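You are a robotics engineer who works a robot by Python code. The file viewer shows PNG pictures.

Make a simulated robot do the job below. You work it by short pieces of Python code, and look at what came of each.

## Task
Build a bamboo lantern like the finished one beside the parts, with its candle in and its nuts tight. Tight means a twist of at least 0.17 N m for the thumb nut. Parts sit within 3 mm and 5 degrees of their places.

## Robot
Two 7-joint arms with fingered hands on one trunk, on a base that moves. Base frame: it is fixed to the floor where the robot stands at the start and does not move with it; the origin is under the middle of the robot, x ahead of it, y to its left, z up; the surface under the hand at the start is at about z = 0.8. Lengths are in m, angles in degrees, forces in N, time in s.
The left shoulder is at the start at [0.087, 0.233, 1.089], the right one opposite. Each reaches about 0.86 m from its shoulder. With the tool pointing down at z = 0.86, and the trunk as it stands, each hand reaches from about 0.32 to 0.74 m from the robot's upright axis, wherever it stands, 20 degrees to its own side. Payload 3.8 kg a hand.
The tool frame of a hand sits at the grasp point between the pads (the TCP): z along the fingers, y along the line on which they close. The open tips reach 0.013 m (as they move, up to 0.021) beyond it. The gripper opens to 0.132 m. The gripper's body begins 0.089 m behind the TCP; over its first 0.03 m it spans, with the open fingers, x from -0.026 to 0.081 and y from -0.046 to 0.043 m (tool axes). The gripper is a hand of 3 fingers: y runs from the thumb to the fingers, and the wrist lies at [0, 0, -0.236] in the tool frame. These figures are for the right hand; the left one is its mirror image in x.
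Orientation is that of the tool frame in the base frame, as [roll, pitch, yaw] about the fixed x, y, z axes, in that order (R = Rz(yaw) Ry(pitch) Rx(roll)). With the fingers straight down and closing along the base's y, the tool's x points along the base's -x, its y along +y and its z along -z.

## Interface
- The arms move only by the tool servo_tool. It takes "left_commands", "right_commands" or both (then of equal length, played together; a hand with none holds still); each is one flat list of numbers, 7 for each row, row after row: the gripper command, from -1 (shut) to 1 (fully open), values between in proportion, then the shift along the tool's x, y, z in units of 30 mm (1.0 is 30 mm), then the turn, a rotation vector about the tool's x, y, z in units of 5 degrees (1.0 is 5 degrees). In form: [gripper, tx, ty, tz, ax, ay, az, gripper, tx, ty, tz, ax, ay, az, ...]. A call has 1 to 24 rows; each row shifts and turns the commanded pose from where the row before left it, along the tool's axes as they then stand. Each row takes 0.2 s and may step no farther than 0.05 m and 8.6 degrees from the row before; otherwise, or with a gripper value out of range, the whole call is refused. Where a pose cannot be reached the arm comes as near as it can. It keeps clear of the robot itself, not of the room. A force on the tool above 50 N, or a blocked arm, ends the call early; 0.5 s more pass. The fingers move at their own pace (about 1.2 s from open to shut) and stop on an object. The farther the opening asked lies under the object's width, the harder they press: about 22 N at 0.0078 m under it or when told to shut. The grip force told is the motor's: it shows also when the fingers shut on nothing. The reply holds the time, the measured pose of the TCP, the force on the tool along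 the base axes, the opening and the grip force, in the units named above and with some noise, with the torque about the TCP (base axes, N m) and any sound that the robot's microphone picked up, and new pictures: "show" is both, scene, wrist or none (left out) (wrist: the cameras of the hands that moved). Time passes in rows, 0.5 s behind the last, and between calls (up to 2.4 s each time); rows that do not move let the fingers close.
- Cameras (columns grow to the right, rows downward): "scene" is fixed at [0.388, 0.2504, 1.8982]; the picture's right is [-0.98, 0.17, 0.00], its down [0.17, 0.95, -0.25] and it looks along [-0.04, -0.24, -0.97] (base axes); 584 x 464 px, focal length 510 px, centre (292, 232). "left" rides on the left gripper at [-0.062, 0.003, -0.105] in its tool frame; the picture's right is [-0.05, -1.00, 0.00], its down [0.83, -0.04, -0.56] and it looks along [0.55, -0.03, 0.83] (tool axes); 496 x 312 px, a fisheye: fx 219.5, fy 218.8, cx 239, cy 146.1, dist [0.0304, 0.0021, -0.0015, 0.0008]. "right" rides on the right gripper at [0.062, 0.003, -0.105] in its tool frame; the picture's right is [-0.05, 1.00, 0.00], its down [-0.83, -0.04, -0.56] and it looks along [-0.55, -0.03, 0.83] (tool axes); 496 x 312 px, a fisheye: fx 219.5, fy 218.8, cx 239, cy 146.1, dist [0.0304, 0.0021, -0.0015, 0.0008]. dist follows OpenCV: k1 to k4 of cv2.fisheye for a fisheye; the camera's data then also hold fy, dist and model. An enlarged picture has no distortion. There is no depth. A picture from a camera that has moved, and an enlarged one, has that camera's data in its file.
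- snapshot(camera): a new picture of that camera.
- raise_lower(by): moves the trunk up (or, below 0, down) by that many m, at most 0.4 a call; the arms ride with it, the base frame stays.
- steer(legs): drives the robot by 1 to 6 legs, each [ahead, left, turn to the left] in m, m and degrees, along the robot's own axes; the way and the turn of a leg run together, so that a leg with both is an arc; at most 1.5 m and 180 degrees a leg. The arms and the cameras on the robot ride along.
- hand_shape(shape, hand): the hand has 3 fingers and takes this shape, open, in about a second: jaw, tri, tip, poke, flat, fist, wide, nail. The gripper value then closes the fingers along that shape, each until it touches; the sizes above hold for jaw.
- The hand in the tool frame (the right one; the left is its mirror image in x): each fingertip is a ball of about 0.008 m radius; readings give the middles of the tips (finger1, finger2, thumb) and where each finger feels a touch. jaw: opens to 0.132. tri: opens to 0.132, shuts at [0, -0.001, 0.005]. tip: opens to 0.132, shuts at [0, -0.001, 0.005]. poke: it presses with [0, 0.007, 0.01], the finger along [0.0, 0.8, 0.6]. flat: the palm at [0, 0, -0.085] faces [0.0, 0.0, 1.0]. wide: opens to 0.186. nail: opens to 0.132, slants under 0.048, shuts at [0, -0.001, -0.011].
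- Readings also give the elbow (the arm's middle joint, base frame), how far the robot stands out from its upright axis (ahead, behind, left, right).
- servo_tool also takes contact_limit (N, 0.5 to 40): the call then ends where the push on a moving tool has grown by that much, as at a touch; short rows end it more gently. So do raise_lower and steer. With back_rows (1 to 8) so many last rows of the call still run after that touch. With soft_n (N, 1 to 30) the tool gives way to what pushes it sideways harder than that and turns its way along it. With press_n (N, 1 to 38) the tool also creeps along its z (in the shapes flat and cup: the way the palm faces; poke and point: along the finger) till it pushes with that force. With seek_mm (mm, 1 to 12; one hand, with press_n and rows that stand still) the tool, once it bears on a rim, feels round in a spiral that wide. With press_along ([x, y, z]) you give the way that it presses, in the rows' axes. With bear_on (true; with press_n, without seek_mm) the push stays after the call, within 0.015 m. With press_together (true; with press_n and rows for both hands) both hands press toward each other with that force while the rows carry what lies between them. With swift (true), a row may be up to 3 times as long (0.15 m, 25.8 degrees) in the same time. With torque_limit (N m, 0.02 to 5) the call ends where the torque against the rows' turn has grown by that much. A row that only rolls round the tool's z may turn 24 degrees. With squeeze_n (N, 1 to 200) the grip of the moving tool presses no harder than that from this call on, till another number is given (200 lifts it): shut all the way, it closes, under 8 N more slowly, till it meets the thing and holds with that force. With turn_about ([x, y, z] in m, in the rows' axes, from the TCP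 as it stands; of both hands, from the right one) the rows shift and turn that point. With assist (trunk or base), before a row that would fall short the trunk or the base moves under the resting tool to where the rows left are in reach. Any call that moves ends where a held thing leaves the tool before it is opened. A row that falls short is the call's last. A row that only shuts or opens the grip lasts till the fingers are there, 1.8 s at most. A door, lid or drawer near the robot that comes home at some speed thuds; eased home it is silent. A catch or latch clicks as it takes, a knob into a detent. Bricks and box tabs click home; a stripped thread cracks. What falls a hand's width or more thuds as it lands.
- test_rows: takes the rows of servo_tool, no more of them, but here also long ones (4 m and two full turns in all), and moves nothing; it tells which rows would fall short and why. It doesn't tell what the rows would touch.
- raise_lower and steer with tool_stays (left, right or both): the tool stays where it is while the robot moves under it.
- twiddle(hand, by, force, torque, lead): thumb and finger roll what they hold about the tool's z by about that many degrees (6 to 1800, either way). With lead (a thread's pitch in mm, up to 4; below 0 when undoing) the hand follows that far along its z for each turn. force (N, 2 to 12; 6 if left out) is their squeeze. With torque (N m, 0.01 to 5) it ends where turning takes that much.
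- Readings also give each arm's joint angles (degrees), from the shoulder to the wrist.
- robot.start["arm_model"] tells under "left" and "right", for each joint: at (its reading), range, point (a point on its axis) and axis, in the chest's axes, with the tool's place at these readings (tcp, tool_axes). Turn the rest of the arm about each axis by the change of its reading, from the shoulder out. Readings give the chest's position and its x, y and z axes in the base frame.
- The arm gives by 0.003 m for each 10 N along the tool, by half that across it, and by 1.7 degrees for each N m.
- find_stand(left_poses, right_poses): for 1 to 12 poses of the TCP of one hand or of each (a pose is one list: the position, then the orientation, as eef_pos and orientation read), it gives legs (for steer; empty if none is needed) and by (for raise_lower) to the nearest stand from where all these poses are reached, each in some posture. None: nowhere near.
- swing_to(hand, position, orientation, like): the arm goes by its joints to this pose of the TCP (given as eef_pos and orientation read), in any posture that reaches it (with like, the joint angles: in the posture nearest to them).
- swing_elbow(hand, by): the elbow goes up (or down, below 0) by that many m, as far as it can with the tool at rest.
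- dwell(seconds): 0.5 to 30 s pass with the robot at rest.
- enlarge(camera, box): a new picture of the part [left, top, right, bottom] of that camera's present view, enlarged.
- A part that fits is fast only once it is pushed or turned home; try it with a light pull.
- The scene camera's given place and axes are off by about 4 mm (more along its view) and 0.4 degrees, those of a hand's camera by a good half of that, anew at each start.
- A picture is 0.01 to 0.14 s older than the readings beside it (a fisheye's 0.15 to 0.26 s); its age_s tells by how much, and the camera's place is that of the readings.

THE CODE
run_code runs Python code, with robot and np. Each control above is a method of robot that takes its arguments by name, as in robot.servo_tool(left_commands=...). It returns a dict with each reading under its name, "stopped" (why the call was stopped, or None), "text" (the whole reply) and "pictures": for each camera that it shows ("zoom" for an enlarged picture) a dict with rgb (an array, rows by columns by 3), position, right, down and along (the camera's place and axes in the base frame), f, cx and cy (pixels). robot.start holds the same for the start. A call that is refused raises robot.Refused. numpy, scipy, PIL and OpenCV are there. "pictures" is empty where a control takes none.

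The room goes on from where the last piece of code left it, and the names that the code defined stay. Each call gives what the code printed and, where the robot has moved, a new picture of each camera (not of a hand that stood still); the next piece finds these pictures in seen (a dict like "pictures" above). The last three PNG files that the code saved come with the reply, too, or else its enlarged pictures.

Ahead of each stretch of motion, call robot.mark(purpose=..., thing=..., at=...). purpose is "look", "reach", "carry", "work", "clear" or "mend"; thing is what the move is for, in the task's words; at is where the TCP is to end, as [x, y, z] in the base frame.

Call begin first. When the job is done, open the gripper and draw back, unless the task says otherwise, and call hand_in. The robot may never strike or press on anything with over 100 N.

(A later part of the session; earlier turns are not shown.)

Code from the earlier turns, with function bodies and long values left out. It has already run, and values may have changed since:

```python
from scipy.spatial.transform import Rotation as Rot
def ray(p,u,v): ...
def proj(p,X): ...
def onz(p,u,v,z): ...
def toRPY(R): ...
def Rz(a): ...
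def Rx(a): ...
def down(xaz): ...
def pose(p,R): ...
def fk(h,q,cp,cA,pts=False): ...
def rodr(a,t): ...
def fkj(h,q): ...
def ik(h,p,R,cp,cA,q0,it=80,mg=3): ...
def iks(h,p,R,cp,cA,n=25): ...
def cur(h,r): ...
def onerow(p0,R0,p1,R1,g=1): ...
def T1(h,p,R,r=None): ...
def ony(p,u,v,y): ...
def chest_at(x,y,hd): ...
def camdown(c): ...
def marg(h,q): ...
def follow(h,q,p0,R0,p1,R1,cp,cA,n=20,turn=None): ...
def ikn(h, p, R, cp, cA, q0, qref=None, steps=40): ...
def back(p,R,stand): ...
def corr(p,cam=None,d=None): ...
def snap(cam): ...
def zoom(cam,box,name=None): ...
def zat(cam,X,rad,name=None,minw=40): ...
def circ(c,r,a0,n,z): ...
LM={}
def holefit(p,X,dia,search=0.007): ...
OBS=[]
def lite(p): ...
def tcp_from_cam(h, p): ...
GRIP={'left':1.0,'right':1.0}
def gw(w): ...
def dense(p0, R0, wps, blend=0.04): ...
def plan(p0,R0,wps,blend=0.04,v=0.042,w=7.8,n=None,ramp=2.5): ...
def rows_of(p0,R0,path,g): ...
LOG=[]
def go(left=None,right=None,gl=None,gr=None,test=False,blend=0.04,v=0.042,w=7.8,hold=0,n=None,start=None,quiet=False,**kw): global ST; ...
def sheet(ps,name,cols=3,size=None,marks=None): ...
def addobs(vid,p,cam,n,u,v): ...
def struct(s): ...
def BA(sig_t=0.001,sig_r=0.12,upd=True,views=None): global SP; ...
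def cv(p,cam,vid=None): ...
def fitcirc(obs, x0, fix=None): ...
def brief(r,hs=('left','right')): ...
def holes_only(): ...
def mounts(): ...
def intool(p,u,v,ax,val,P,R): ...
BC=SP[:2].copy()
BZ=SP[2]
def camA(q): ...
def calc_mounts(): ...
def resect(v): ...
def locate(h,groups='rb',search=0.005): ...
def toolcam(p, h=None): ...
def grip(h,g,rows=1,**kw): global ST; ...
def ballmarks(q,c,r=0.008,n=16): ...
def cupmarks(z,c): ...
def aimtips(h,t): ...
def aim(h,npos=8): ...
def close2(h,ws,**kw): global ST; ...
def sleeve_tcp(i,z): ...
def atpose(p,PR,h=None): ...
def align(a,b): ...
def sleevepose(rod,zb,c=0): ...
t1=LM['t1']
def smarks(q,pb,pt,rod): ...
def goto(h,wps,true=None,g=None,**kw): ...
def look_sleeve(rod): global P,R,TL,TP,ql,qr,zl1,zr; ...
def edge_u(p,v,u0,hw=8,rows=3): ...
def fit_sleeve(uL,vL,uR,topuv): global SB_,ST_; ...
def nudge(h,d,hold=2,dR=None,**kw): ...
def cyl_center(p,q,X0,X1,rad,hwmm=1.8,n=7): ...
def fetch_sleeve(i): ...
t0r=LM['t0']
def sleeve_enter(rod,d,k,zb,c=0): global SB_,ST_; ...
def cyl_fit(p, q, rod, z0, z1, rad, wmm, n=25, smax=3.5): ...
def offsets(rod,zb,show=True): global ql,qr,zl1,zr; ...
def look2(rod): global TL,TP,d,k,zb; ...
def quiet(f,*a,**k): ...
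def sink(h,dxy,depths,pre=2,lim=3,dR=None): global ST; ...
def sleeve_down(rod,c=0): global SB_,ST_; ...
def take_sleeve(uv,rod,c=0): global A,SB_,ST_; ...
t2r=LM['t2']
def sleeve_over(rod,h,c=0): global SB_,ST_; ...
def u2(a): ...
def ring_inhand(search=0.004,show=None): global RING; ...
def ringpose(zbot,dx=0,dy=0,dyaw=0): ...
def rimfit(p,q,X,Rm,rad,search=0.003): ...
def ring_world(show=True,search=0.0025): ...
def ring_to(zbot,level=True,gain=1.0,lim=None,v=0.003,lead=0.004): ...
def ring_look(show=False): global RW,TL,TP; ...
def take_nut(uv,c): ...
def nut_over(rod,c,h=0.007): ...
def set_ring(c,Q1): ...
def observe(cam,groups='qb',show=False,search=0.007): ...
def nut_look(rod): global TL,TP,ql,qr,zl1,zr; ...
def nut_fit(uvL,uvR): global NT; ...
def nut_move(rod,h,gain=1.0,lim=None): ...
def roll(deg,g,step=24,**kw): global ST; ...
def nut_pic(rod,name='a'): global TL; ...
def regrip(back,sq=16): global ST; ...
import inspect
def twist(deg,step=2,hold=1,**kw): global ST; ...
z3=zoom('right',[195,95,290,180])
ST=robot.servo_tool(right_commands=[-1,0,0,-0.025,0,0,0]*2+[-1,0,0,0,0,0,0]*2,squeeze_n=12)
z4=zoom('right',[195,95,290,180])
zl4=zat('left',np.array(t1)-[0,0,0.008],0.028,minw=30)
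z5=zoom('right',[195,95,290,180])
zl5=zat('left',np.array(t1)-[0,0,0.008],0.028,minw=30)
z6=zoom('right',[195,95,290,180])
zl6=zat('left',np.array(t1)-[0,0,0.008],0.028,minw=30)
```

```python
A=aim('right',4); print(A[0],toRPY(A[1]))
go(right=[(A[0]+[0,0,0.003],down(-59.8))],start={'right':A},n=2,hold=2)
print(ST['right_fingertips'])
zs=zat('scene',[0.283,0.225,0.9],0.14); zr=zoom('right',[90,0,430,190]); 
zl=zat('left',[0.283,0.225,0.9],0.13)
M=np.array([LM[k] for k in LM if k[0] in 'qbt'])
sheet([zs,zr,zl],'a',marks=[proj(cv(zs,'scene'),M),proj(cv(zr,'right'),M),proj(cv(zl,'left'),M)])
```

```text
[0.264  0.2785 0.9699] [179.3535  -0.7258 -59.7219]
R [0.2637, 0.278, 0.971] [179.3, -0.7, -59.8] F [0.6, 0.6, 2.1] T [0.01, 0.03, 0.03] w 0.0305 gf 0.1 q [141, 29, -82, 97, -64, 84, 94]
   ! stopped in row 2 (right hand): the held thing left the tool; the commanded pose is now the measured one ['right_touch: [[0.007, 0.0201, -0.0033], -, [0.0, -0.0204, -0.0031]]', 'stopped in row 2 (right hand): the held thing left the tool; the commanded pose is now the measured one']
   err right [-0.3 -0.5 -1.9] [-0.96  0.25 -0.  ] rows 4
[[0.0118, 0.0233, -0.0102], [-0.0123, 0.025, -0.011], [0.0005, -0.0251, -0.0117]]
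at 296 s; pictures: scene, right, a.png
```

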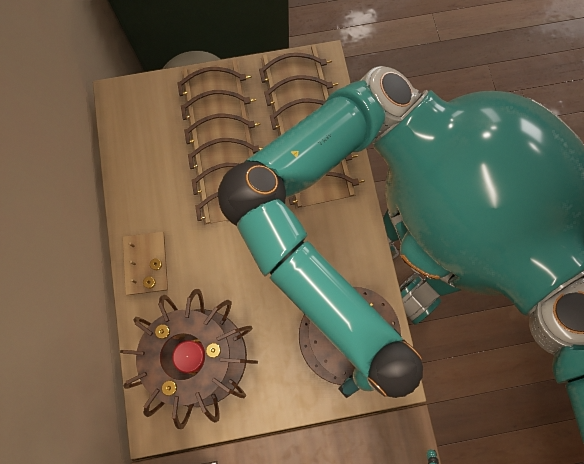

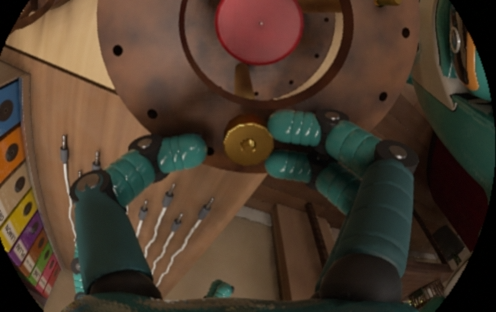

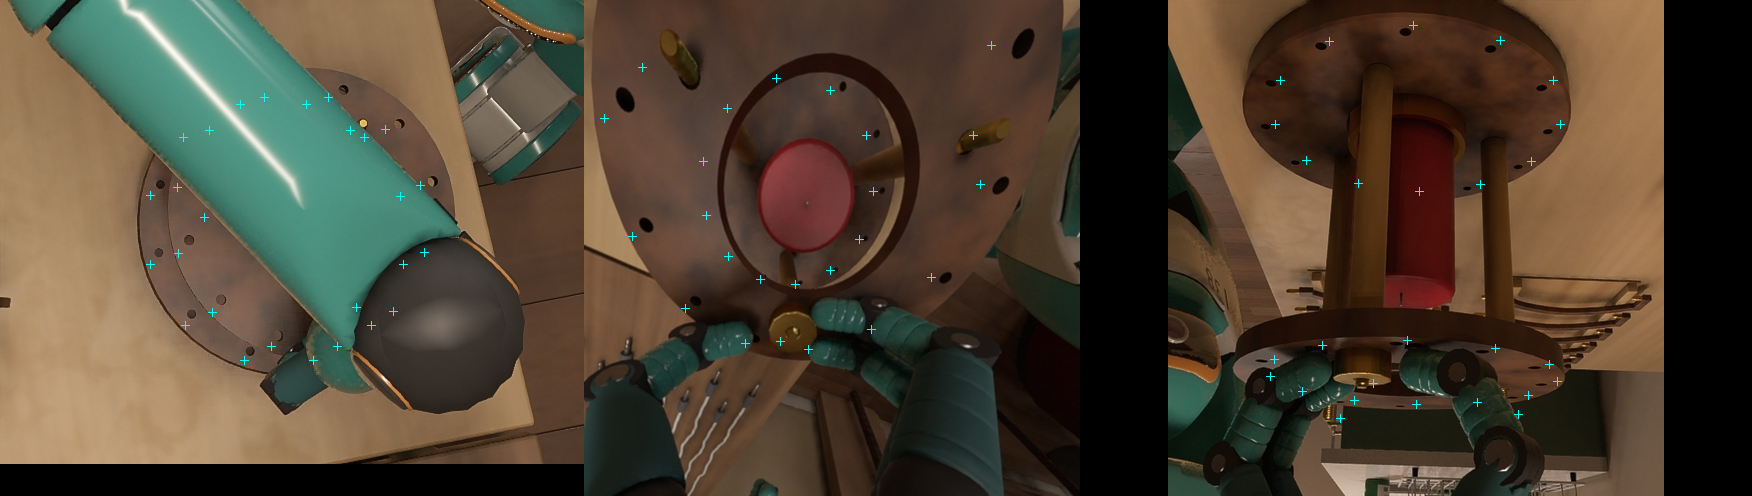

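```python
def shift_lm(d,th,c=None):
    global t1,t0r,t2r,BC
    c=np.mean([LM['b%d'%i] for i in range(12)],0) if c is None else c
    Q=Rz(th)
    for n in LM:
        if n[0] in 'bqQtrR': LM[n]=c+Q@(LM[n]-c)+[d[0],d[1],0]
    BC=np.mean([LM['b%d'%i] for i in range(12)],0)[:2]
    t1,t0r,t2r=LM['t1'].copy(),LM['t0'].copy(),LM['t2'].copy()
def refit(cams=('right','scene','left'),search=0.007,apply=True,groups='qb'):
    A=[];b=[];c=np.mean([LM['b%d'%i] for i in range(12)],0); per={}
    for cam in cams:
        n0=len(OBS); quiet(observe,cam,groups,False,search); rs=[]
        for vid,p,n,u,v in OBS[n0:]:
            X=onz(cv(p,cam),u,v,LM[n][2]); d=(X-LM[n])[:2]; r=(LM[n]-c)[:2]
            o,dd=ray(cv(p,cam),u,v); w=abs(dd[2])**2
            A+= [np.array([1,0,-r[1]])*w,np.array([0,1,r[0]])*w]; b+=[d[0]*w,d[1]*w]; rs.append((n,(d*1000).round(1).tolist()))
        del OBS[n0:]
        print(cam,rs)
    A=np.array(A); b=np.array(b); x=np.linalg.lstsq(A,b,rcond=None)[0]; print('shift mm',(x[:2]*1000).round(2),'deg',round(np.degrees(x[2]),2),'rms',np.std(A@x-b)*1000)
    if apply: shift_lm(x[:2],np.degrees(x[2]))
    return x
print([k for k in LM], t1, LM['t1'], t0r, LM['t0'])
print(np.round(Rz(90),2))
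shift_lm([-0.005,-0.005],0)
refit()
refit()
print(BC,t1)
```

```text
['b0', 'b1', 'b2', 'b3', 'b4', 'b5', 'b6', 'b7', 'b8', 'b9', 'b10', 'b11', 't2', 't1', 't0', 'q0', 'q1', 'q2', 'q3', 'q4', 'q5', 'q6', 'q7', 'q8', 'q9', 'q10', 'q11', 'Q0', 'Q1', 'Q2'] [0.2646 0.2779 0.9887] [0.2646 0.2779 0.9887] [0.2467 0.1823 0.9887] [0.2467 0.1823 0.9887]
[[ 0. -1.  0.]
 [ 1.  0.  0.]
 [ 0.  0.  1.]]
right [('q1', [-0.8, -3.0]), ('q2', [0.3, -2.6]), ('q3', [0.9, -1.8]), ('q7', [-1.2, 1.9]), ('q8', [-2.4, 1.4]), ('q9', [-3.3, 0.3]), ('b4', [1.6, 0.2]), ('b5', [0.7, 1.1]), ('b6', [-0.5, 1.2]), ('b7', [-1.7, 0.8])]
scene [('b0', [-1.7, -1.5]), ('b1', [-0.6, -0.9]), ('b2', [0.4, 0.0]), ('b11', [-2.9, -1.2])]
left [('q0', [-2.4, -3.9]), ('q1', [-12.6, 32.1]), ('q2', [-0.1, -3.1]), ('b0', [-0.9, -3.0]), ('b1', [0.2, -2.4]), ('b2', [1.0, -1.3]), ('b3', [1.2, -0.1]), ('b4', [0.6, 1.0]), ('b5', [-0.5, 1.8]), ('b6', [-1.7, 2.0]), ('b7', [-2.9, 1.6]), ('b10', [-3.3, -2.0]), ('b11', [-2.3, -2.8])]
shift mm [-1.06 -0.22] deg -1.21 rms 0.5149494732723361
right [('q1', [0.2, -1.3]), ('q2', [0.5, -1.1]), ('q3', [0.6, -0.8]), ('q7', [0.1, 0.6]), ('q8', [-0.5, 0.4]), ('q9', [-0.8, -0.1]), ('b4', [1.1, -0.6]), ('b5', [0.9, -0.4]), ('b6', [0.6, -0.4]), ('b7', [0.3, -0.5])]
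scene [('b0', [-0.8, 0.5]), ('b1', [-0.5, 0.8]), ('b2', [-0.1, 1.1]), ('b11', [-1.1, 0.7])]
left [('q0', [-0.9, -1.9]), ('q1', [-0.1, -2.3]), ('q2', [0.2, -1.7]), ('q7', [6.7, 37.3]), ('b0', [0.0, -0.9]), ('b1', [0.2, -0.7]), ('b2', [0.4, -0.3]), ('b3', [0.5, -0.0]), ('b4', [0.2, 0.2]), ('b5', [-0.2, 0.4]), ('b6', [-0.5, 0.4]), ('b7', [-0.8, 0.3]), ('b10', [-0.7, -0.7]), ('b11', [-0.4, -0.9])]
shift mm [-0.02  0.01] deg -0.02 rms 0.49819325409801235
[0.2772 0.2197] [0.2597 0.2731 0.9887]
at 296 s; pictures: 2488_zoom.png, 2490_zoom.png, 2492_zoom.png
```

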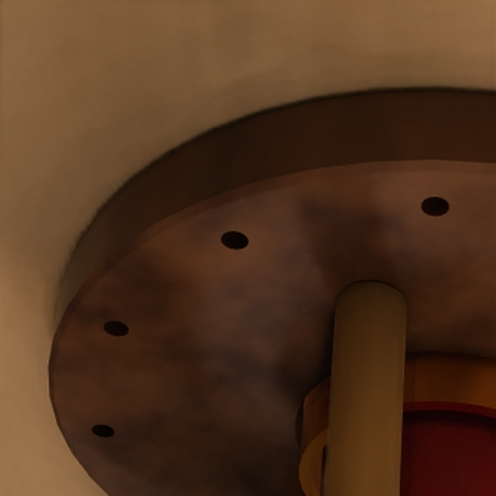

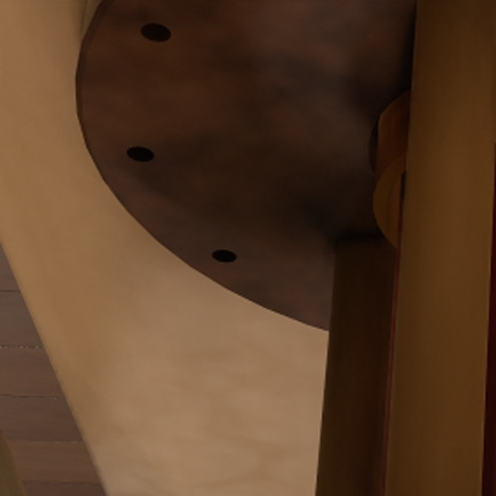

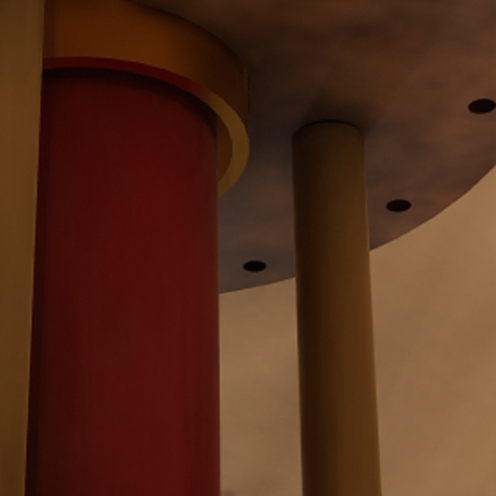

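```python
z=zoom('right',[195,95,290,180]); 
P,R=cur('right',ST)
q=cv(z,'right')
M=np.vstack([circ(t1,0.012,0,12,0.9857),t1])
sheet([z],'a',marks=[proj(q,M)])
print(P,toRPY(R),R.T@(t1-P))
for l in LOG[-16:]:
    print([x for x in l.split('\n') if x.startswith(('clock','right_eef','right_fingertips','right_touch'))])
```

```text
[0.2637 0.278  0.971 ] [179.3  -0.7 -59.8] [ 0.0025  0.0062 -0.0176]
['clock: 247.6', 'right_eef_pos: [0.2656, 0.2763, 0.9875]', 'right_fingertips: [[0.0122, 0.015, 0.0039], [-0.0122, 0.0148, 0.0044], [-0.0002, -0.0176, 0.0034]]', 'right_touch: [[0.0067, 0.0129, 0.0044], [-0.0083, 0.0091, 0.0056], [0.0013, -0.0117, 0.0036]]']
['clock: 258.1', 'right_eef_pos: [0.2674, 0.2773, 0.9863]', 'right_fingertips: [[0.0123, 0.0137, 0.0037], [-0.0115, 0.0149, 0.0038], [0.0001, -0.0159, 0.0031]]', 'right_touch: [[0.0066, 0.0103, 0.0046], [-0.0076, 0.0112, 0.0043], [-0.0001, -0.011, 0.0041]]']
['clock: 267.5', 'right_eef_pos: [0.2654, 0.2753, 0.9878]', 'right_fingertips: [[0.0126, 0.0118, 0.0029], [-0.0122, 0.013, 0.0029], [0.0004, -0.0129, 0.002]]', 'right_touch: [[0.0074, 0.0101, 0.0114], [-0.0078, 0.0104, 0.0073], [0.0003, -0.0096, 0.0023]]']
['clock: 273.2', 'right_eef_pos: [0.2654, 0.2773, 0.9881]', 'right_fingertips: [[0.0118, 0.0117, 0.003], [-0.0116, 0.0135, 0.0044], [0.0001, -0.0142, 0.002]]', 'right_touch: [[0.0084, 0.0095, 0.003], [-0.0068, 0.0128, 0.0107], [-0.0002, -0.0094, 0.0032]]']
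['clock: 274.1', 'right_eef_pos: [0.2672, 0.2769, 0.9877]', 'right_fingertips: [[0.0129, 0.0111, 0.0042], [-0.0115, 0.0149, 0.0052], [0.0002, -0.0117, 0.0022]]', 'right_touch: [[0.0068, 0.0097, 0.012], [-0.0067, 0.0134, 0.0136], [0.0, -0.0112, 0.003]]']
['clock: 274.8', 'right_eef_pos: [0.2662, 0.2779, 0.9905]', 'right_fingertips: [[0.0125, 0.0134, 0.0047], [-0.0122, 0.0167, 0.0049], [-0.0002, -0.0085, -0.0008]]', 'right_touch: [[0.0076, 0.0111, 0.013], [-0.0063, 0.0141, 0.0147], [0.0006, -0.0079, 0.0077]]']
['clock: 275.6', 'right_eef_pos: [0.266, 0.2774, 0.9905]', 'right_fingertips: [[0.0125, 0.0134, 0.0047], [-0.0125, 0.0151, 0.0048], [-0.0002, -0.0085, -0.0008]]', 'right_touch: [[0.0064, 0.011, 0.0139], [-0.007, 0.0147, 0.0138], [0.0015, -0.0075, 0.0074]]']
['clock: 277.0', 'right_eef_pos: [0.2654, 0.2775, 1.0133]', 'right_fingertips: [[0.0117, 0.0281, 0.005], [-0.0119, 0.0277, 0.0044], [-0.0011, -0.0289, 0.0039]]']
['clock: 280.4', 'right_eef_pos: [0.2653, 0.2775, 1.0131]', 'right_fingertips: [[0.0118, 0.0218, -0.0113], [-0.0118, 0.0209, -0.0121], [-0.0002, -0.0211, -0.014]]']
['clock: 282.4', 'right_eef_pos: [0.2641, 0.2787, 0.9816]', 'right_fingertips: [[0.0124, 0.0285, -0.011], [-0.0123, 0.0304, -0.0114], [-0.0004, -0.0313, -0.0126]]']
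['clock: 288.2', 'right_eef_pos: [0.2639, 0.2788, 0.9686]', 'right_fingertips: [[0.0122, 0.0109, -0.012], [-0.0112, 0.005, -0.0126], [0.0001, -0.0121, -0.0136]]', 'right_touch: [[0.0098, 0.0097, -0.0116], [-0.0089, 0.0046, -0.0127], [-0.0003, -0.0087, -0.0121]]']
['clock: 289.9', 'right_eef_pos: [0.264, 0.279, 0.9688]', 'right_fingertips: [[0.0122, 0.0124, -0.0105], [-0.0121, 0.002, -0.0136], [0.0003, -0.0093, -0.0118]]', 'right_touch: [[0.0108, 0.0114, -0.009], [-0.0103, 0.0027, -0.0115], [-0.0007, -0.007, -0.01]]']
['clock: 291.3', 'right_eef_pos: [0.263, 0.2791, 0.97]', 'right_fingertips: [[0.0122, 0.0124, -0.0105], [-0.0126, 0.0031, -0.0129], [0.0006, -0.0107, -0.0118]]', 'right_touch: [[0.0101, 0.011, -0.0099], [-0.01, 0.0028, -0.0113], [0.0003, -0.008, -0.0114]]']
['clock: 292.9', 'right_eef_pos: [0.2621, 0.2796, 0.969]', 'right_fingertips: [[0.0116, 0.0122, -0.0106], [-0.0119, 0.0015, -0.0121], [0.0003, -0.0105, -0.0132]]', 'right_touch: [[0.01, 0.0111, -0.0098], [-0.0102, 0.0019, -0.0104], [0.0004, -0.0077, -0.011]]']
['clock: 295.1', 'right_eef_pos: [0.2642, 0.2783, 0.9707]', 'right_fingertips: [[0.0116, 0.0257, -0.011], [-0.0117, 0.024, -0.0111], [0.0002, -0.0263, -0.0126]]', 'right_touch: [-, [-0.0115, 0.021, -0.0033], -]']
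['clock: 295.8', 'right_eef_pos: [0.2637, 0.278, 0.971]', 'right_fingertips: [[0.0118, 0.0233, -0.0102], [-0.0123, 0.025, -0.011], [0.0005, -0.0251, -0.0117]]', 'right_touch: [[0.007, 0.0201, -0.0033], -, [0.0, -0.0204, -0.0031]]']
at 296 s; pictures: a.png
```

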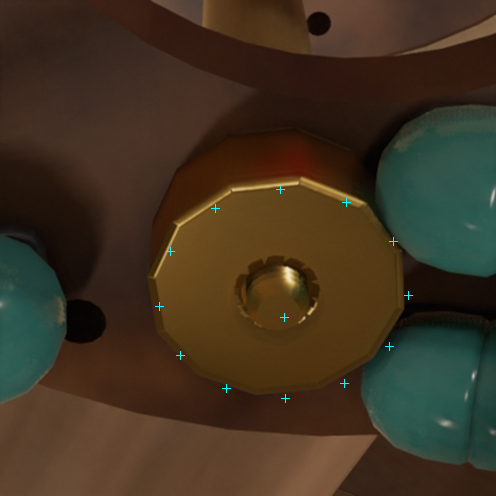

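```python
A=aim('right',4); P,R=cur('right',ST)
N1=P+R@[0.0034,0.0055,-0.0147]; Rt=down(-59.8); T=N1-Rt@[0,0.0015,0]; T[2]=0.9735
print(N1,T,A[0])
GRIP['right']=gw(0.033)
go(right=[(A[0]+[0,0,0.002],A[1]),(T+[0,0,0.0005],Rt),(T,Rt)],start={'right':A},n=4,blend=0.0005,hold=2)
print(ST['right_fingertips'])
z=zoom('right',[195,95,290,180]); zl=zat('left',np.array(t1)-[0,0,0.008],0.028,minw=30)
P,R=cur('right',ST); c0=P+R@[0,0.0015,0]
sheet([z,zl],'a',marks=[proj(cv(z,'right'),circ(c0,0.012,0,12,0.9857)),None])
```

```text
[0.2607 0.2725 0.9858] [0.262  0.2733 0.9735] [0.2638 0.2785 0.9695]
R [0.2634, 0.2741, 0.9741] [-179.9, 0.1, -59.7] F [0.17, -0.41, 0.03] T [0.02, -0.06, 0.0] w 0.0335 gf 0.1 q [142, 30, -82, 99, -65, 84, 95]
   err right [1.4 0.8 0.6] [ 0.14 -0.04  0.1 ] rows 6
[[0.0118, 0.0233, -0.0102], [-0.0123, 0.025, -0.011], [0.0, -0.0258, -0.0117]]
at 297 s; pictures: scene, right, a.png
```

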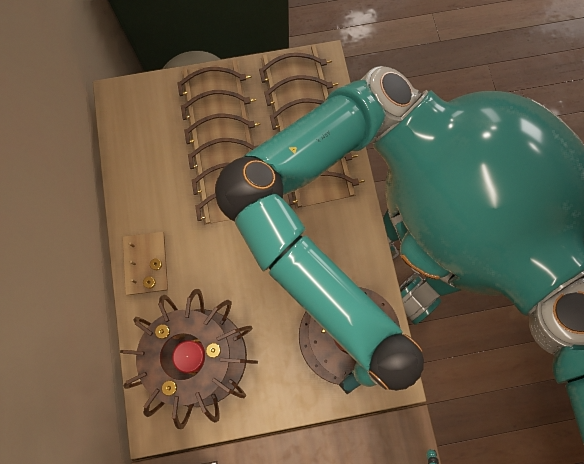

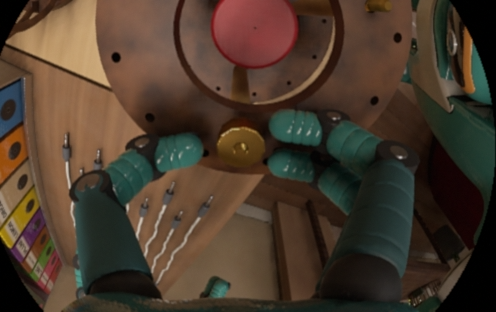

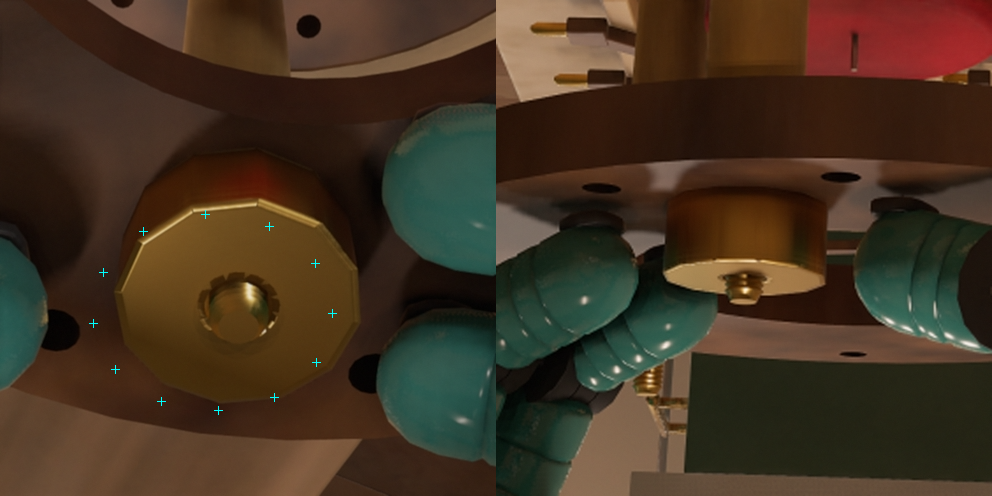

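```python
robot.mark(purpose='work',thing='thumb nut',at=[0.261,0.2725,0.973])
g=gw(0.033)
ST=robot.servo_tool(right_commands=[g,1.0/30,2.0/30,0.8/30,0,0,0]+[g,0,0,0,0,0,0]+[gw(0.024),0,0,0,0,0,0]+[gw(0.005),0,0,0,0,0,0],squeeze_n=12); GRIP['right']=gw(0.005); LOG.append(ST['text']); brief(ST,['right']); print(ST['right_fingertips'])
z1=zoom('right',[195,95,290,180]); zl=zat('left',np.array(t1)-[0,0,0.008],0.028,minw=30)
P,R=cur('right',ST); c0=P+R@[0,0.0015,0]
sheet([z1,zl],'a',marks=[proj(cv(z1,'right'),circ(c0,0.012,0,12,0.9857)),None])
```

```text
R [0.2618, 0.2704, 0.972] [180.0, 0.0, -59.7] F [0.06, -0.03, 0.28] T [0.0, 0.06, 0.0] w 0.0172 gf 8.1 q [141, 31, -82, 100, -65, 83, 95]
   ! None ['right_touch: [[0.0061, 0.0077, -0.0077], [-0.0069, 0.012, -0.0056], [0.0003, -0.0109, -0.0113]]']
[[0.0127, 0.0127, -0.0112], [-0.0124, 0.0175, -0.0112], [0.0002, -0.0193, -0.0124]]
at 299 s; pictures: scene, right, a.png
```

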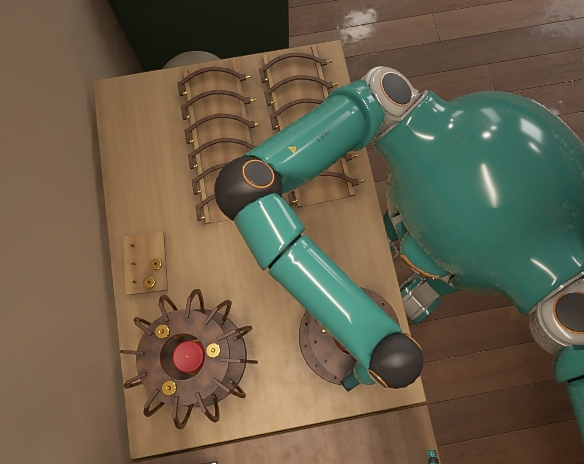

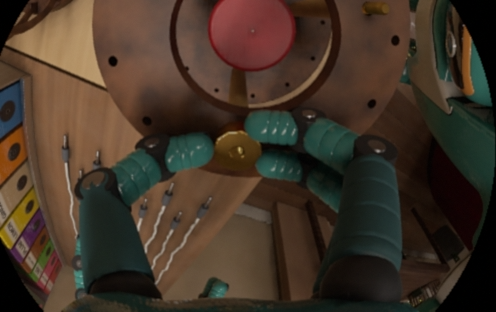

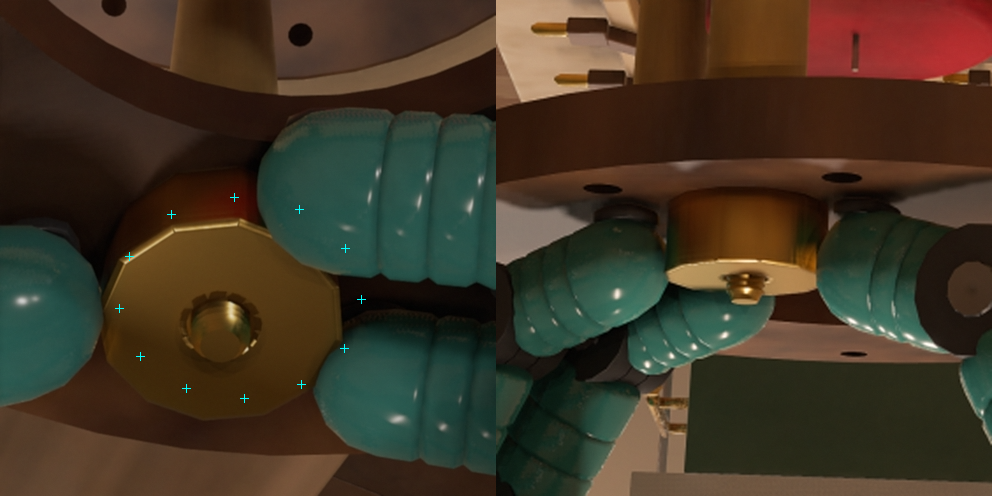

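```python
g=gw(0.003)
rows=[g,-1.0/30,0,0,0,0,0]*2+sum([[g,0,0,0,0,0,1.0]]*14,[])
ST=robot.servo_tool(right_commands=rows,squeeze_n=12,torque_limit=0.22,turn_about=[0,0.001,0]); GRIP['right']=g; LOG.append(ST['text']); brief(ST,['right']); print(ST['right_fingertips'])
z2=zoom('right',[195,95,290,180]); zl=zat('left',np.array(t1)-[0,0,0.008],0.028,minw=30)
sheet([z1,z2,zl],'a')
```

```text
R [0.2594, 0.273, 0.9734] [-179.9, 0.1, -129.6] F [-2.4, 0.8, -0.3] T [0.02, -0.04, 0.11] w 0.0112 gf 11.6 q [150, 31, -92, 100, -58, 76, 161]
   ! None ['right_touch: [-, [-0.0093, 0.0132, -0.007], [-0.0046, -0.0083, -0.0071]]']
[[0.0116, 0.0068, -0.0136], [-0.0118, 0.0179, -0.0097], [-0.0002, -0.016, -0.0114]]
at 304 s; pictures: scene, right, a.png
```

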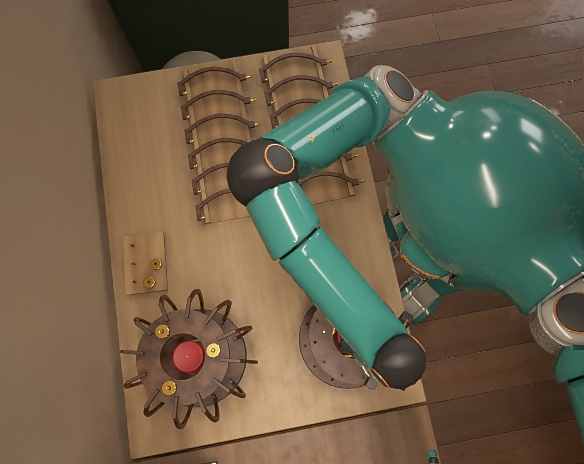

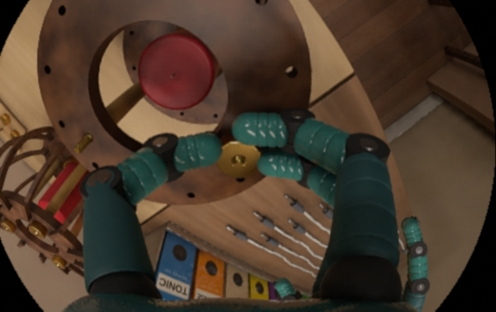

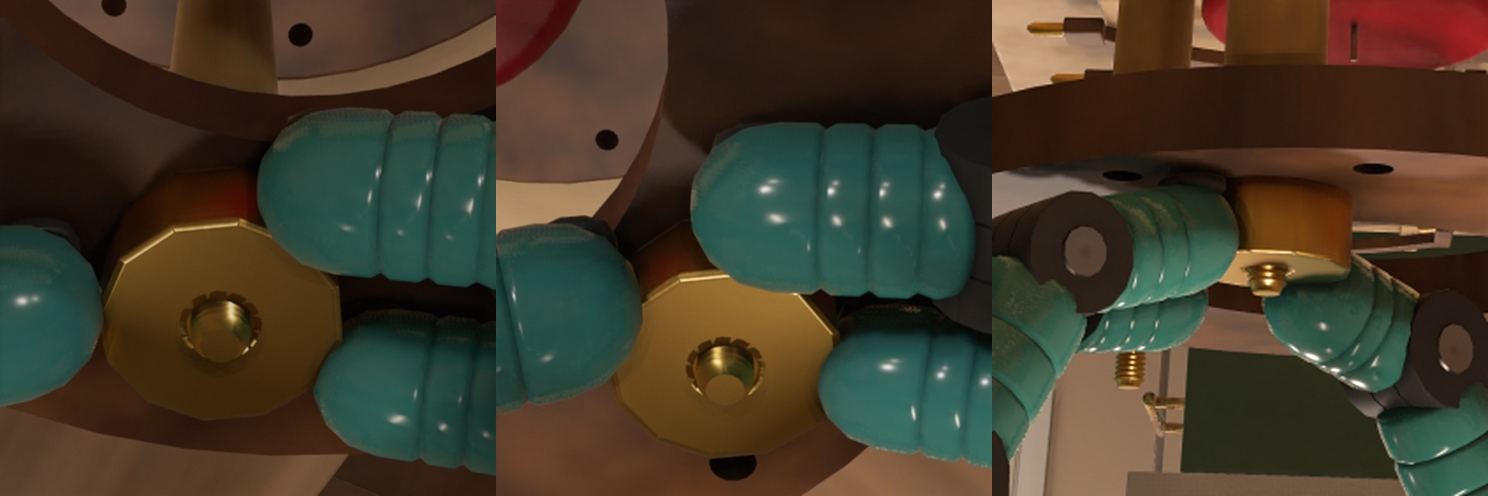

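```python
zs=zat('scene',[0.283,0.225,0.9],0.14); zr=zoom('right',[30,0,330,220]); 
zl=zat('left',[0.283,0.225,0.9],0.13)
M=np.array([LM[k] for k in LM if k[0] in 'qbt'])
sheet([zs,zr,zl],'a',marks=[proj(cv(zs,'scene'),M),proj(cv(zr,'right'),M),proj(cv(zl,'left'),M)])
```

```text
at 304 s; pictures: a.png
```

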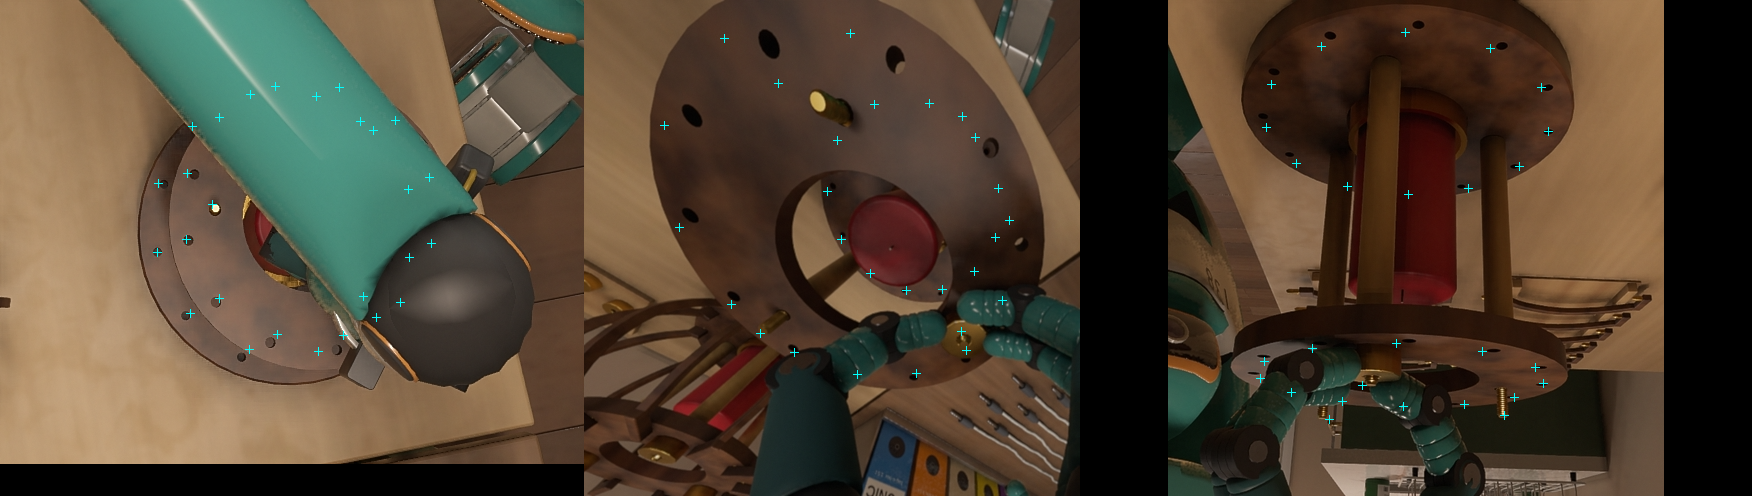

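```python
shift_lm([0.000,0.004],-4.5)
refit(); refit(); print(BC,t1,t0r,t2r)
for tilt in (30,35,40):
  for az in (90,100,110):
    Rl=Rz(az-90)@Rx(-tilt)@camdown(90)
    u=np.array([np.cos(np.radians(az)),np.sin(np.radians(az)),0])
    Pl=np.array([BC[0],BC[1],0.84])+u*0.06
    print(tilt,az,Rl[:,2].round(2),end=' '); go(left=[(Pl+u*0.06+[0,0,0.05],Rl),(Pl,Rl)],test=True)
zs=zat('scene',[0.283,0.225,0.9],0.14); zr=zoom('right',[30,0,330,220]); 
zl=zat('left',[0.283,0.225,0.9],0.13)
M=np.array([LM[k] for k in LM if k[0] in 'qbt'])
sheet([zs,zr,zl],'a',marks=[proj(cv(zs,'scene'),M),proj(cv(zr,'right'),M),proj(cv(zl,'left'),M)])
```

```text
right [('q0', [-3.4, 0.1]), ('q10', [-4.0, 1.8]), ('q11', [-3.9, 0.8]), ('q3', [-0.8, -0.0]), ('q8', [-2.7, 2.9]), ('q9', [-3.6, 2.7]), ('b1', [-0.5, -0.3]), ('b6', [-0.6, 3.0]), ('b10', [-2.5, 0.7]), ('b11', [-2.1, -0.0])]
scene [('q0', [-1.3, 2.3]), ('q1', [-1.0, 2.1]), ('b0', [-0.0, 2.7]), ('b1', [-0.0, 2.9]), ('b2', [0.2, 2.9]), ('b11', [-0.2, 2.8])]
left [('q1', [-0.6, 0.1]), ('q2', [-0.5, 0.5]), ('q3', [-0.7, 1.0]), ('q4', [-0.9, 0.9]), ('q5', [-0.9, 1.3]), ('q7', [-1.5, 1.2]), ('b0', [-0.0, 2.0]), ('b1', [-0.3, 2.0]), ('b2', [-0.4, 1.9]), ('b3', [-0.5, 1.6]), ('b4', [-0.6, 1.3]), ('b5', [-0.6, 1.1]), ('b6', [-0.4, 1.0]), ('b7', [-0.1, 0.9]), ('b10', [0.3, 1.5]), ('b11', [0.3, 1.7])]
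shift mm [-1.03  2.38] deg -0.53 rms 0.6213769837527651
right [('q0', [-2.1, -1.7]), ('q10', [-2.3, -0.5]), ('q11', [-2.3, -1.2]), ('q3', [-0.3, -2.1]), ('q8', [-1.4, -0.0]), ('q9', [-1.9, -0.0]), ('b1', [0.2, -1.9]), ('b6', [0.7, -0.3]), ('b10', [-0.8, -1.3]), ('b11', [-0.7, -1.7])]
scene [('q0', [0.1, 0.5]), ('q1', [0.1, 0.5]), ('b0', [1.0, 1.2]), ('b1', [0.5, 1.2]), ('b2', [0.4, 1.1]), ('b11', [1.2, 1.1])]
left [('q1', [0.4, -1.6]), ('q2', [0.1, -1.2]), ('q3', [-0.3, -1.0]), ('q4', [-0.6, -1.2]), ('q5', [-0.5, -1.0]), ('q7', [-0.5, -1.6]), ('b0', [1.1, 0.3]), ('b1', [0.4, 0.3]), ('b2', [-0.1, -0.1]), ('b3', [-0.3, -0.7]), ('b4', [-0.3, -1.4]), ('b5', [0.0, -1.8]), ('b6', [0.6, -2.3]), ('b7', [1.3, -2.1]), ('b10', [2.1, -0.5]), ('b11', [1.7, 0.0])]
shift mm [-0.    0.01] deg 0.02 rms 0.6245946287266235
[0.2761 0.2261] [0.2634 0.2808 0.9887] [0.2352 0.1877 0.9887] [0.3299 0.2098 0.9887]
30 90 [ 0.   -0.5  -0.87] 8 rows: ['every row is in reach']
30 100 [ 0.09 -0.49 -0.87] 8 rows: ['every row is in reach']
30 110 [ 0.17 -0.47 -0.87] 8 rows: ['every row is in reach']
35 90 [ 0.   -0.57 -0.82] 8 rows: ['every row is in reach']
35 100 [ 0.1  -0.56 -0.82] 8 rows: ['every row is in reach']
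35 110 [ 0.2  -0.54 -0.82] 8 rows: ['every row is in reach']
40 90 [ 0.   -0.64 -0.77] 8 rows: ['every row is in reach']
40 100 [ 0.11 -0.63 -0.77] 8 rows: ['every row is in reach']
40 110 [ 0.22 -0.6  -0.77] 8 rows: ['every row is in reach']
at 304 s; pictures: scene, a.png
```

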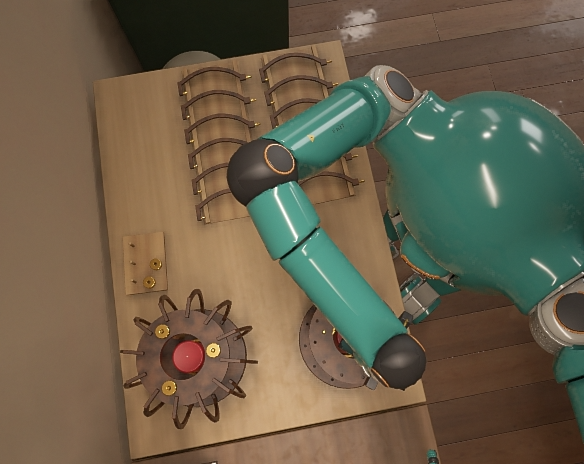

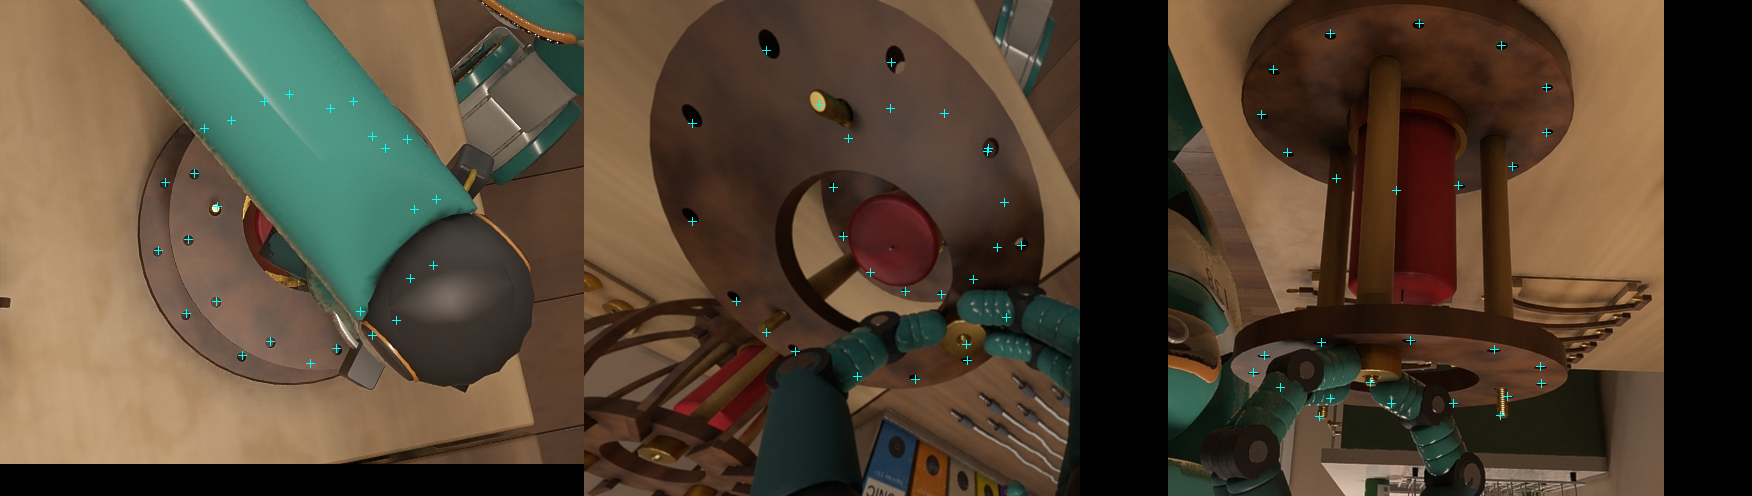

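```python
az=100; u=np.array([np.cos(np.radians(az)),np.sin(np.radians(az)),0])
R0=Rz(az-90)@Rx(-45)@camdown(90)
fl=np.array([-0.012,0.053,0.005]); th=np.array([0,-0.054,0.004])
best=min(np.arange(-8,8,0.1),key=lambda a:abs((Rot.from_rotvec(u*np.radians(a)).as_matrix()@R0@(fl-th))[2]))
RH=Rot.from_rotvec(u*np.radians(best)).as_matrix()@R0
PH=np.array([BC[0],BC[1],0])+u*0.054; PH[2]=BZ+0.0095+0.006-(RH@th)[2]
for t in (fl,th,[0.012,0.053,0.005]): X=PH+RH@t; print(X,np.hypot(*(X[:2]-BC)))
print(best,PH)
AL=aim('left',4); AR=aim('right',4); print(AR[0])
Rt=down(-45); T=np.array([0.2622,0.2795,0.9742])-Rt@[0,0.001,0]
WL=[(PH+u*0.075+[0,0,0.06],RH),(PH+[0,0,0.012],RH),(PH,RH)]
go(left=WL,test=True,start={'left':AL})
rl=rows_of(*AL,plan(*AL,WL,0.02,0.03,7.8,n=11),gw(0.09))
Tm=np.array([T[0],T[1],0.975])
path=[(AR[0],AR[1],0),(AR[0]*0.5+Tm*0.5,AR[1],0),(Tm,down(-125),0)]+[(Tm,down(c),0) for c in (-112,-95,-76,-59,-49)]+[(T,Rt,0)]*3
rr=rows_of(*AR,path,gw(0.036))
print(np.round(rr,2))
```

```text
[0.2129 0.2748 0.8378] 0.07983153147470705
[0.32   0.2858 0.8379] 0.07407641997321784
[0.2173 0.2583 0.8548] 0.06712886050286766
4.899999999999954 [0.2668 0.2793 0.8453]
[0.2594 0.2719 0.9724]
8 rows: ['every row is in reach']
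[[-0.45  0.    0.    0.    0.    0.    0.  ]
 [-0.45 -0.14  0.04 -0.04  0.    0.    0.  ]
 [-0.45 -0.14  0.04 -0.04  0.   -0.   -0.96]
 [-0.45  0.    0.    0.    0.    0.   -2.6 ]
 [-0.45  0.    0.    0.    0.    0.   -3.4 ]
 [-0.45  0.    0.    0.    0.    0.   -3.8 ]
 [-0.45  0.    0.    0.    0.    0.   -3.4 ]
 [-0.45  0.    0.    0.    0.    0.   -2.  ]
 [-0.45  0.    0.    0.03  0.    0.   -0.8 ]
 [-0.45  0.    0.    0.    0.    0.    0.  ]
 [-0.45  0.    0.    0.    0.    0.    0.  ]]
at 304 s; pictures: scene
```

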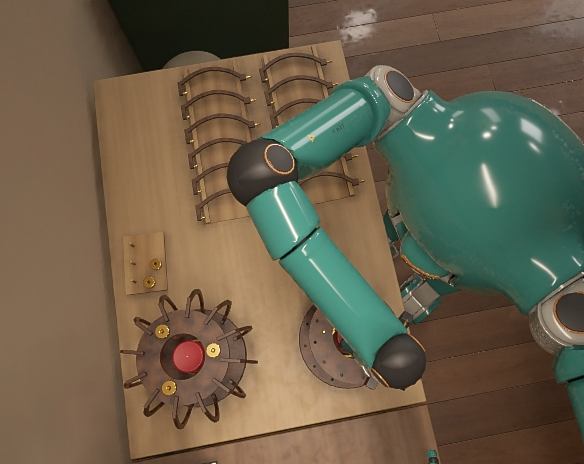

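```python
robot.mark(purpose='reach',thing='lantern base',at=[float(x) for x in PH])
rr=[[float(x) if abs(x)>1e-6 else 0. for x in r] for r in rr]
for r in rr:
    if abs(r[6])>1.7: r[1:6]=[0.]*5
ST=robot.servo_tool(left_commands=sum(rl,[]),right_commands=sum(rr,[])); GRIP['left']=gw(0.09); GRIP['right']=gw(0.036); LOG.append(ST['text']); brief(ST)
print(ST['left_fingertips'],ST['right_fingertips'])
z1=zoom('right',[195,95,290,180]); 
sheet([z1,snap('left')],'a')
```

```text
L [0.2664, 0.2787, 0.8453] [173.1, -44.9, -75.2] F [0.2, -0.4, -0.5] T [-0.02, 0.02, -0.01] w 0.0875 gf 0.0 q [95, 81, -78, 121, -50, 51, 26]
R [0.2629, 0.2806, 0.9738] [-180.0, 0.1, -45.2] F [0.1, 0.2, -0.5] T [0.01, -0.04, 0.02] w 0.037 gf 0.0 q [140, 29, -80, 97, -66, 85, 80]
[[-0.0123, 0.0523, 0.0059], [0.0119, 0.0518, 0.0063], [-0.0001, -0.0537, 0.0034]] [[0.012, 0.0261, -0.0112], [-0.012, 0.0255, -0.0114], [-0.0001, -0.0266, -0.012]]
at 307 s; pictures: scene, right, left, a.png
```

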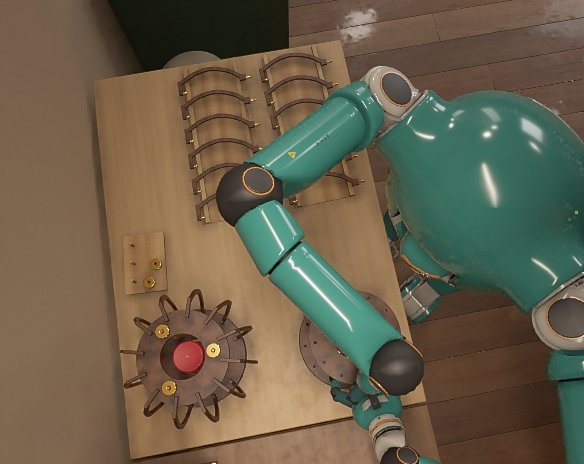

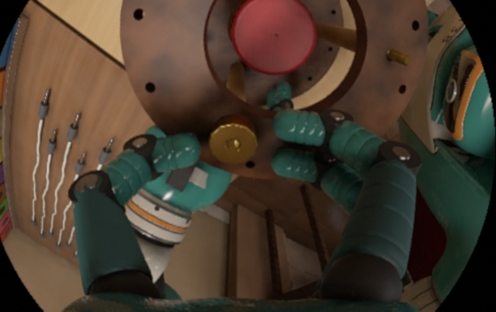

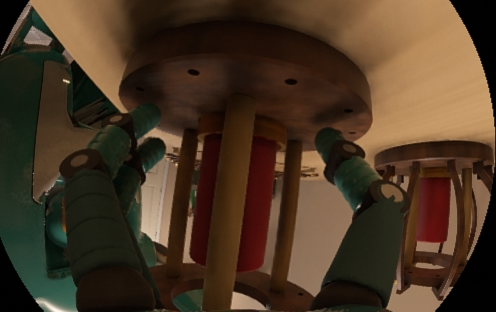

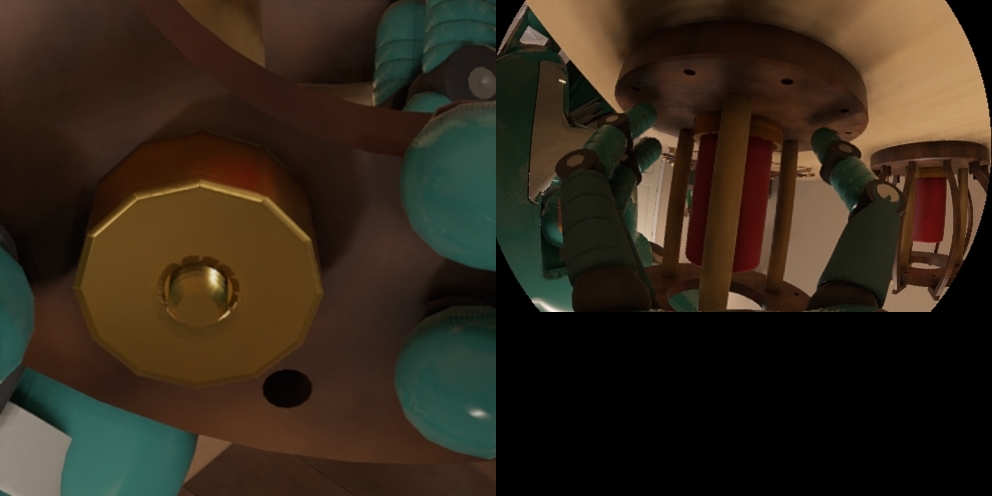

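```python
robot.mark(purpose='work',thing='lantern base',at=[float(PH[0]),float(PH[1]),float(PH[2]-0.009)])
dv=RH.T@[0,0,-1.]; g=GRIP['left']
rows=[g,*(dv*0.003/0.03),0,0,0]*2+[g,0,0,0,0,0,0]*3
ST=robot.servo_tool(left_commands=[float(x) for x in rows],press_n=18,press_along=[float(x) for x in dv],bear_on=True); LOG.append(ST['text']); brief(ST); print(ST['left_fingertips'])
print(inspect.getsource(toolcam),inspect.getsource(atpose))
def nut_in_tool(uv,z,zt):
    q=toolcam(z); o,d=ray(q,*uv); return o+d*(zt-o[2])/d[2]
z1=zoom('right',[195,95,290,180]); sheet([z1,snap('left')],'a')
print(nut_in_tool((199,284),z1,ST['right_eef_pos'][2]-0.9857))
```

```text
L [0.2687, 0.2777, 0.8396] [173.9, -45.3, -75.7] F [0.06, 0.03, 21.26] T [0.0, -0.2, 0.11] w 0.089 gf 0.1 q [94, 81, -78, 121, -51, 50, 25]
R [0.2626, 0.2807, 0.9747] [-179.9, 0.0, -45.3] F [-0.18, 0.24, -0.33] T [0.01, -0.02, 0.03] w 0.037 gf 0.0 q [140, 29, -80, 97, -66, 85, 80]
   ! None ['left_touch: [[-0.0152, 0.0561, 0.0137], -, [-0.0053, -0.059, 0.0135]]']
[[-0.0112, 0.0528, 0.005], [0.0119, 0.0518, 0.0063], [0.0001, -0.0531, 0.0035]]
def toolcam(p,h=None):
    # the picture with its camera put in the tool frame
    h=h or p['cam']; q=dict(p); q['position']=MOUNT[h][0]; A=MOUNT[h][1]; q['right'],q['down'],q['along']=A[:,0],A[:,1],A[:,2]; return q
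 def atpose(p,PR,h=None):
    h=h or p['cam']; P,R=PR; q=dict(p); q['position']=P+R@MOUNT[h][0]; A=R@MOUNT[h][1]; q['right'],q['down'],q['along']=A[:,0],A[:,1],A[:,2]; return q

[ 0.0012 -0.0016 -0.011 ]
at 308 s; pictures: scene, left, a.png
```

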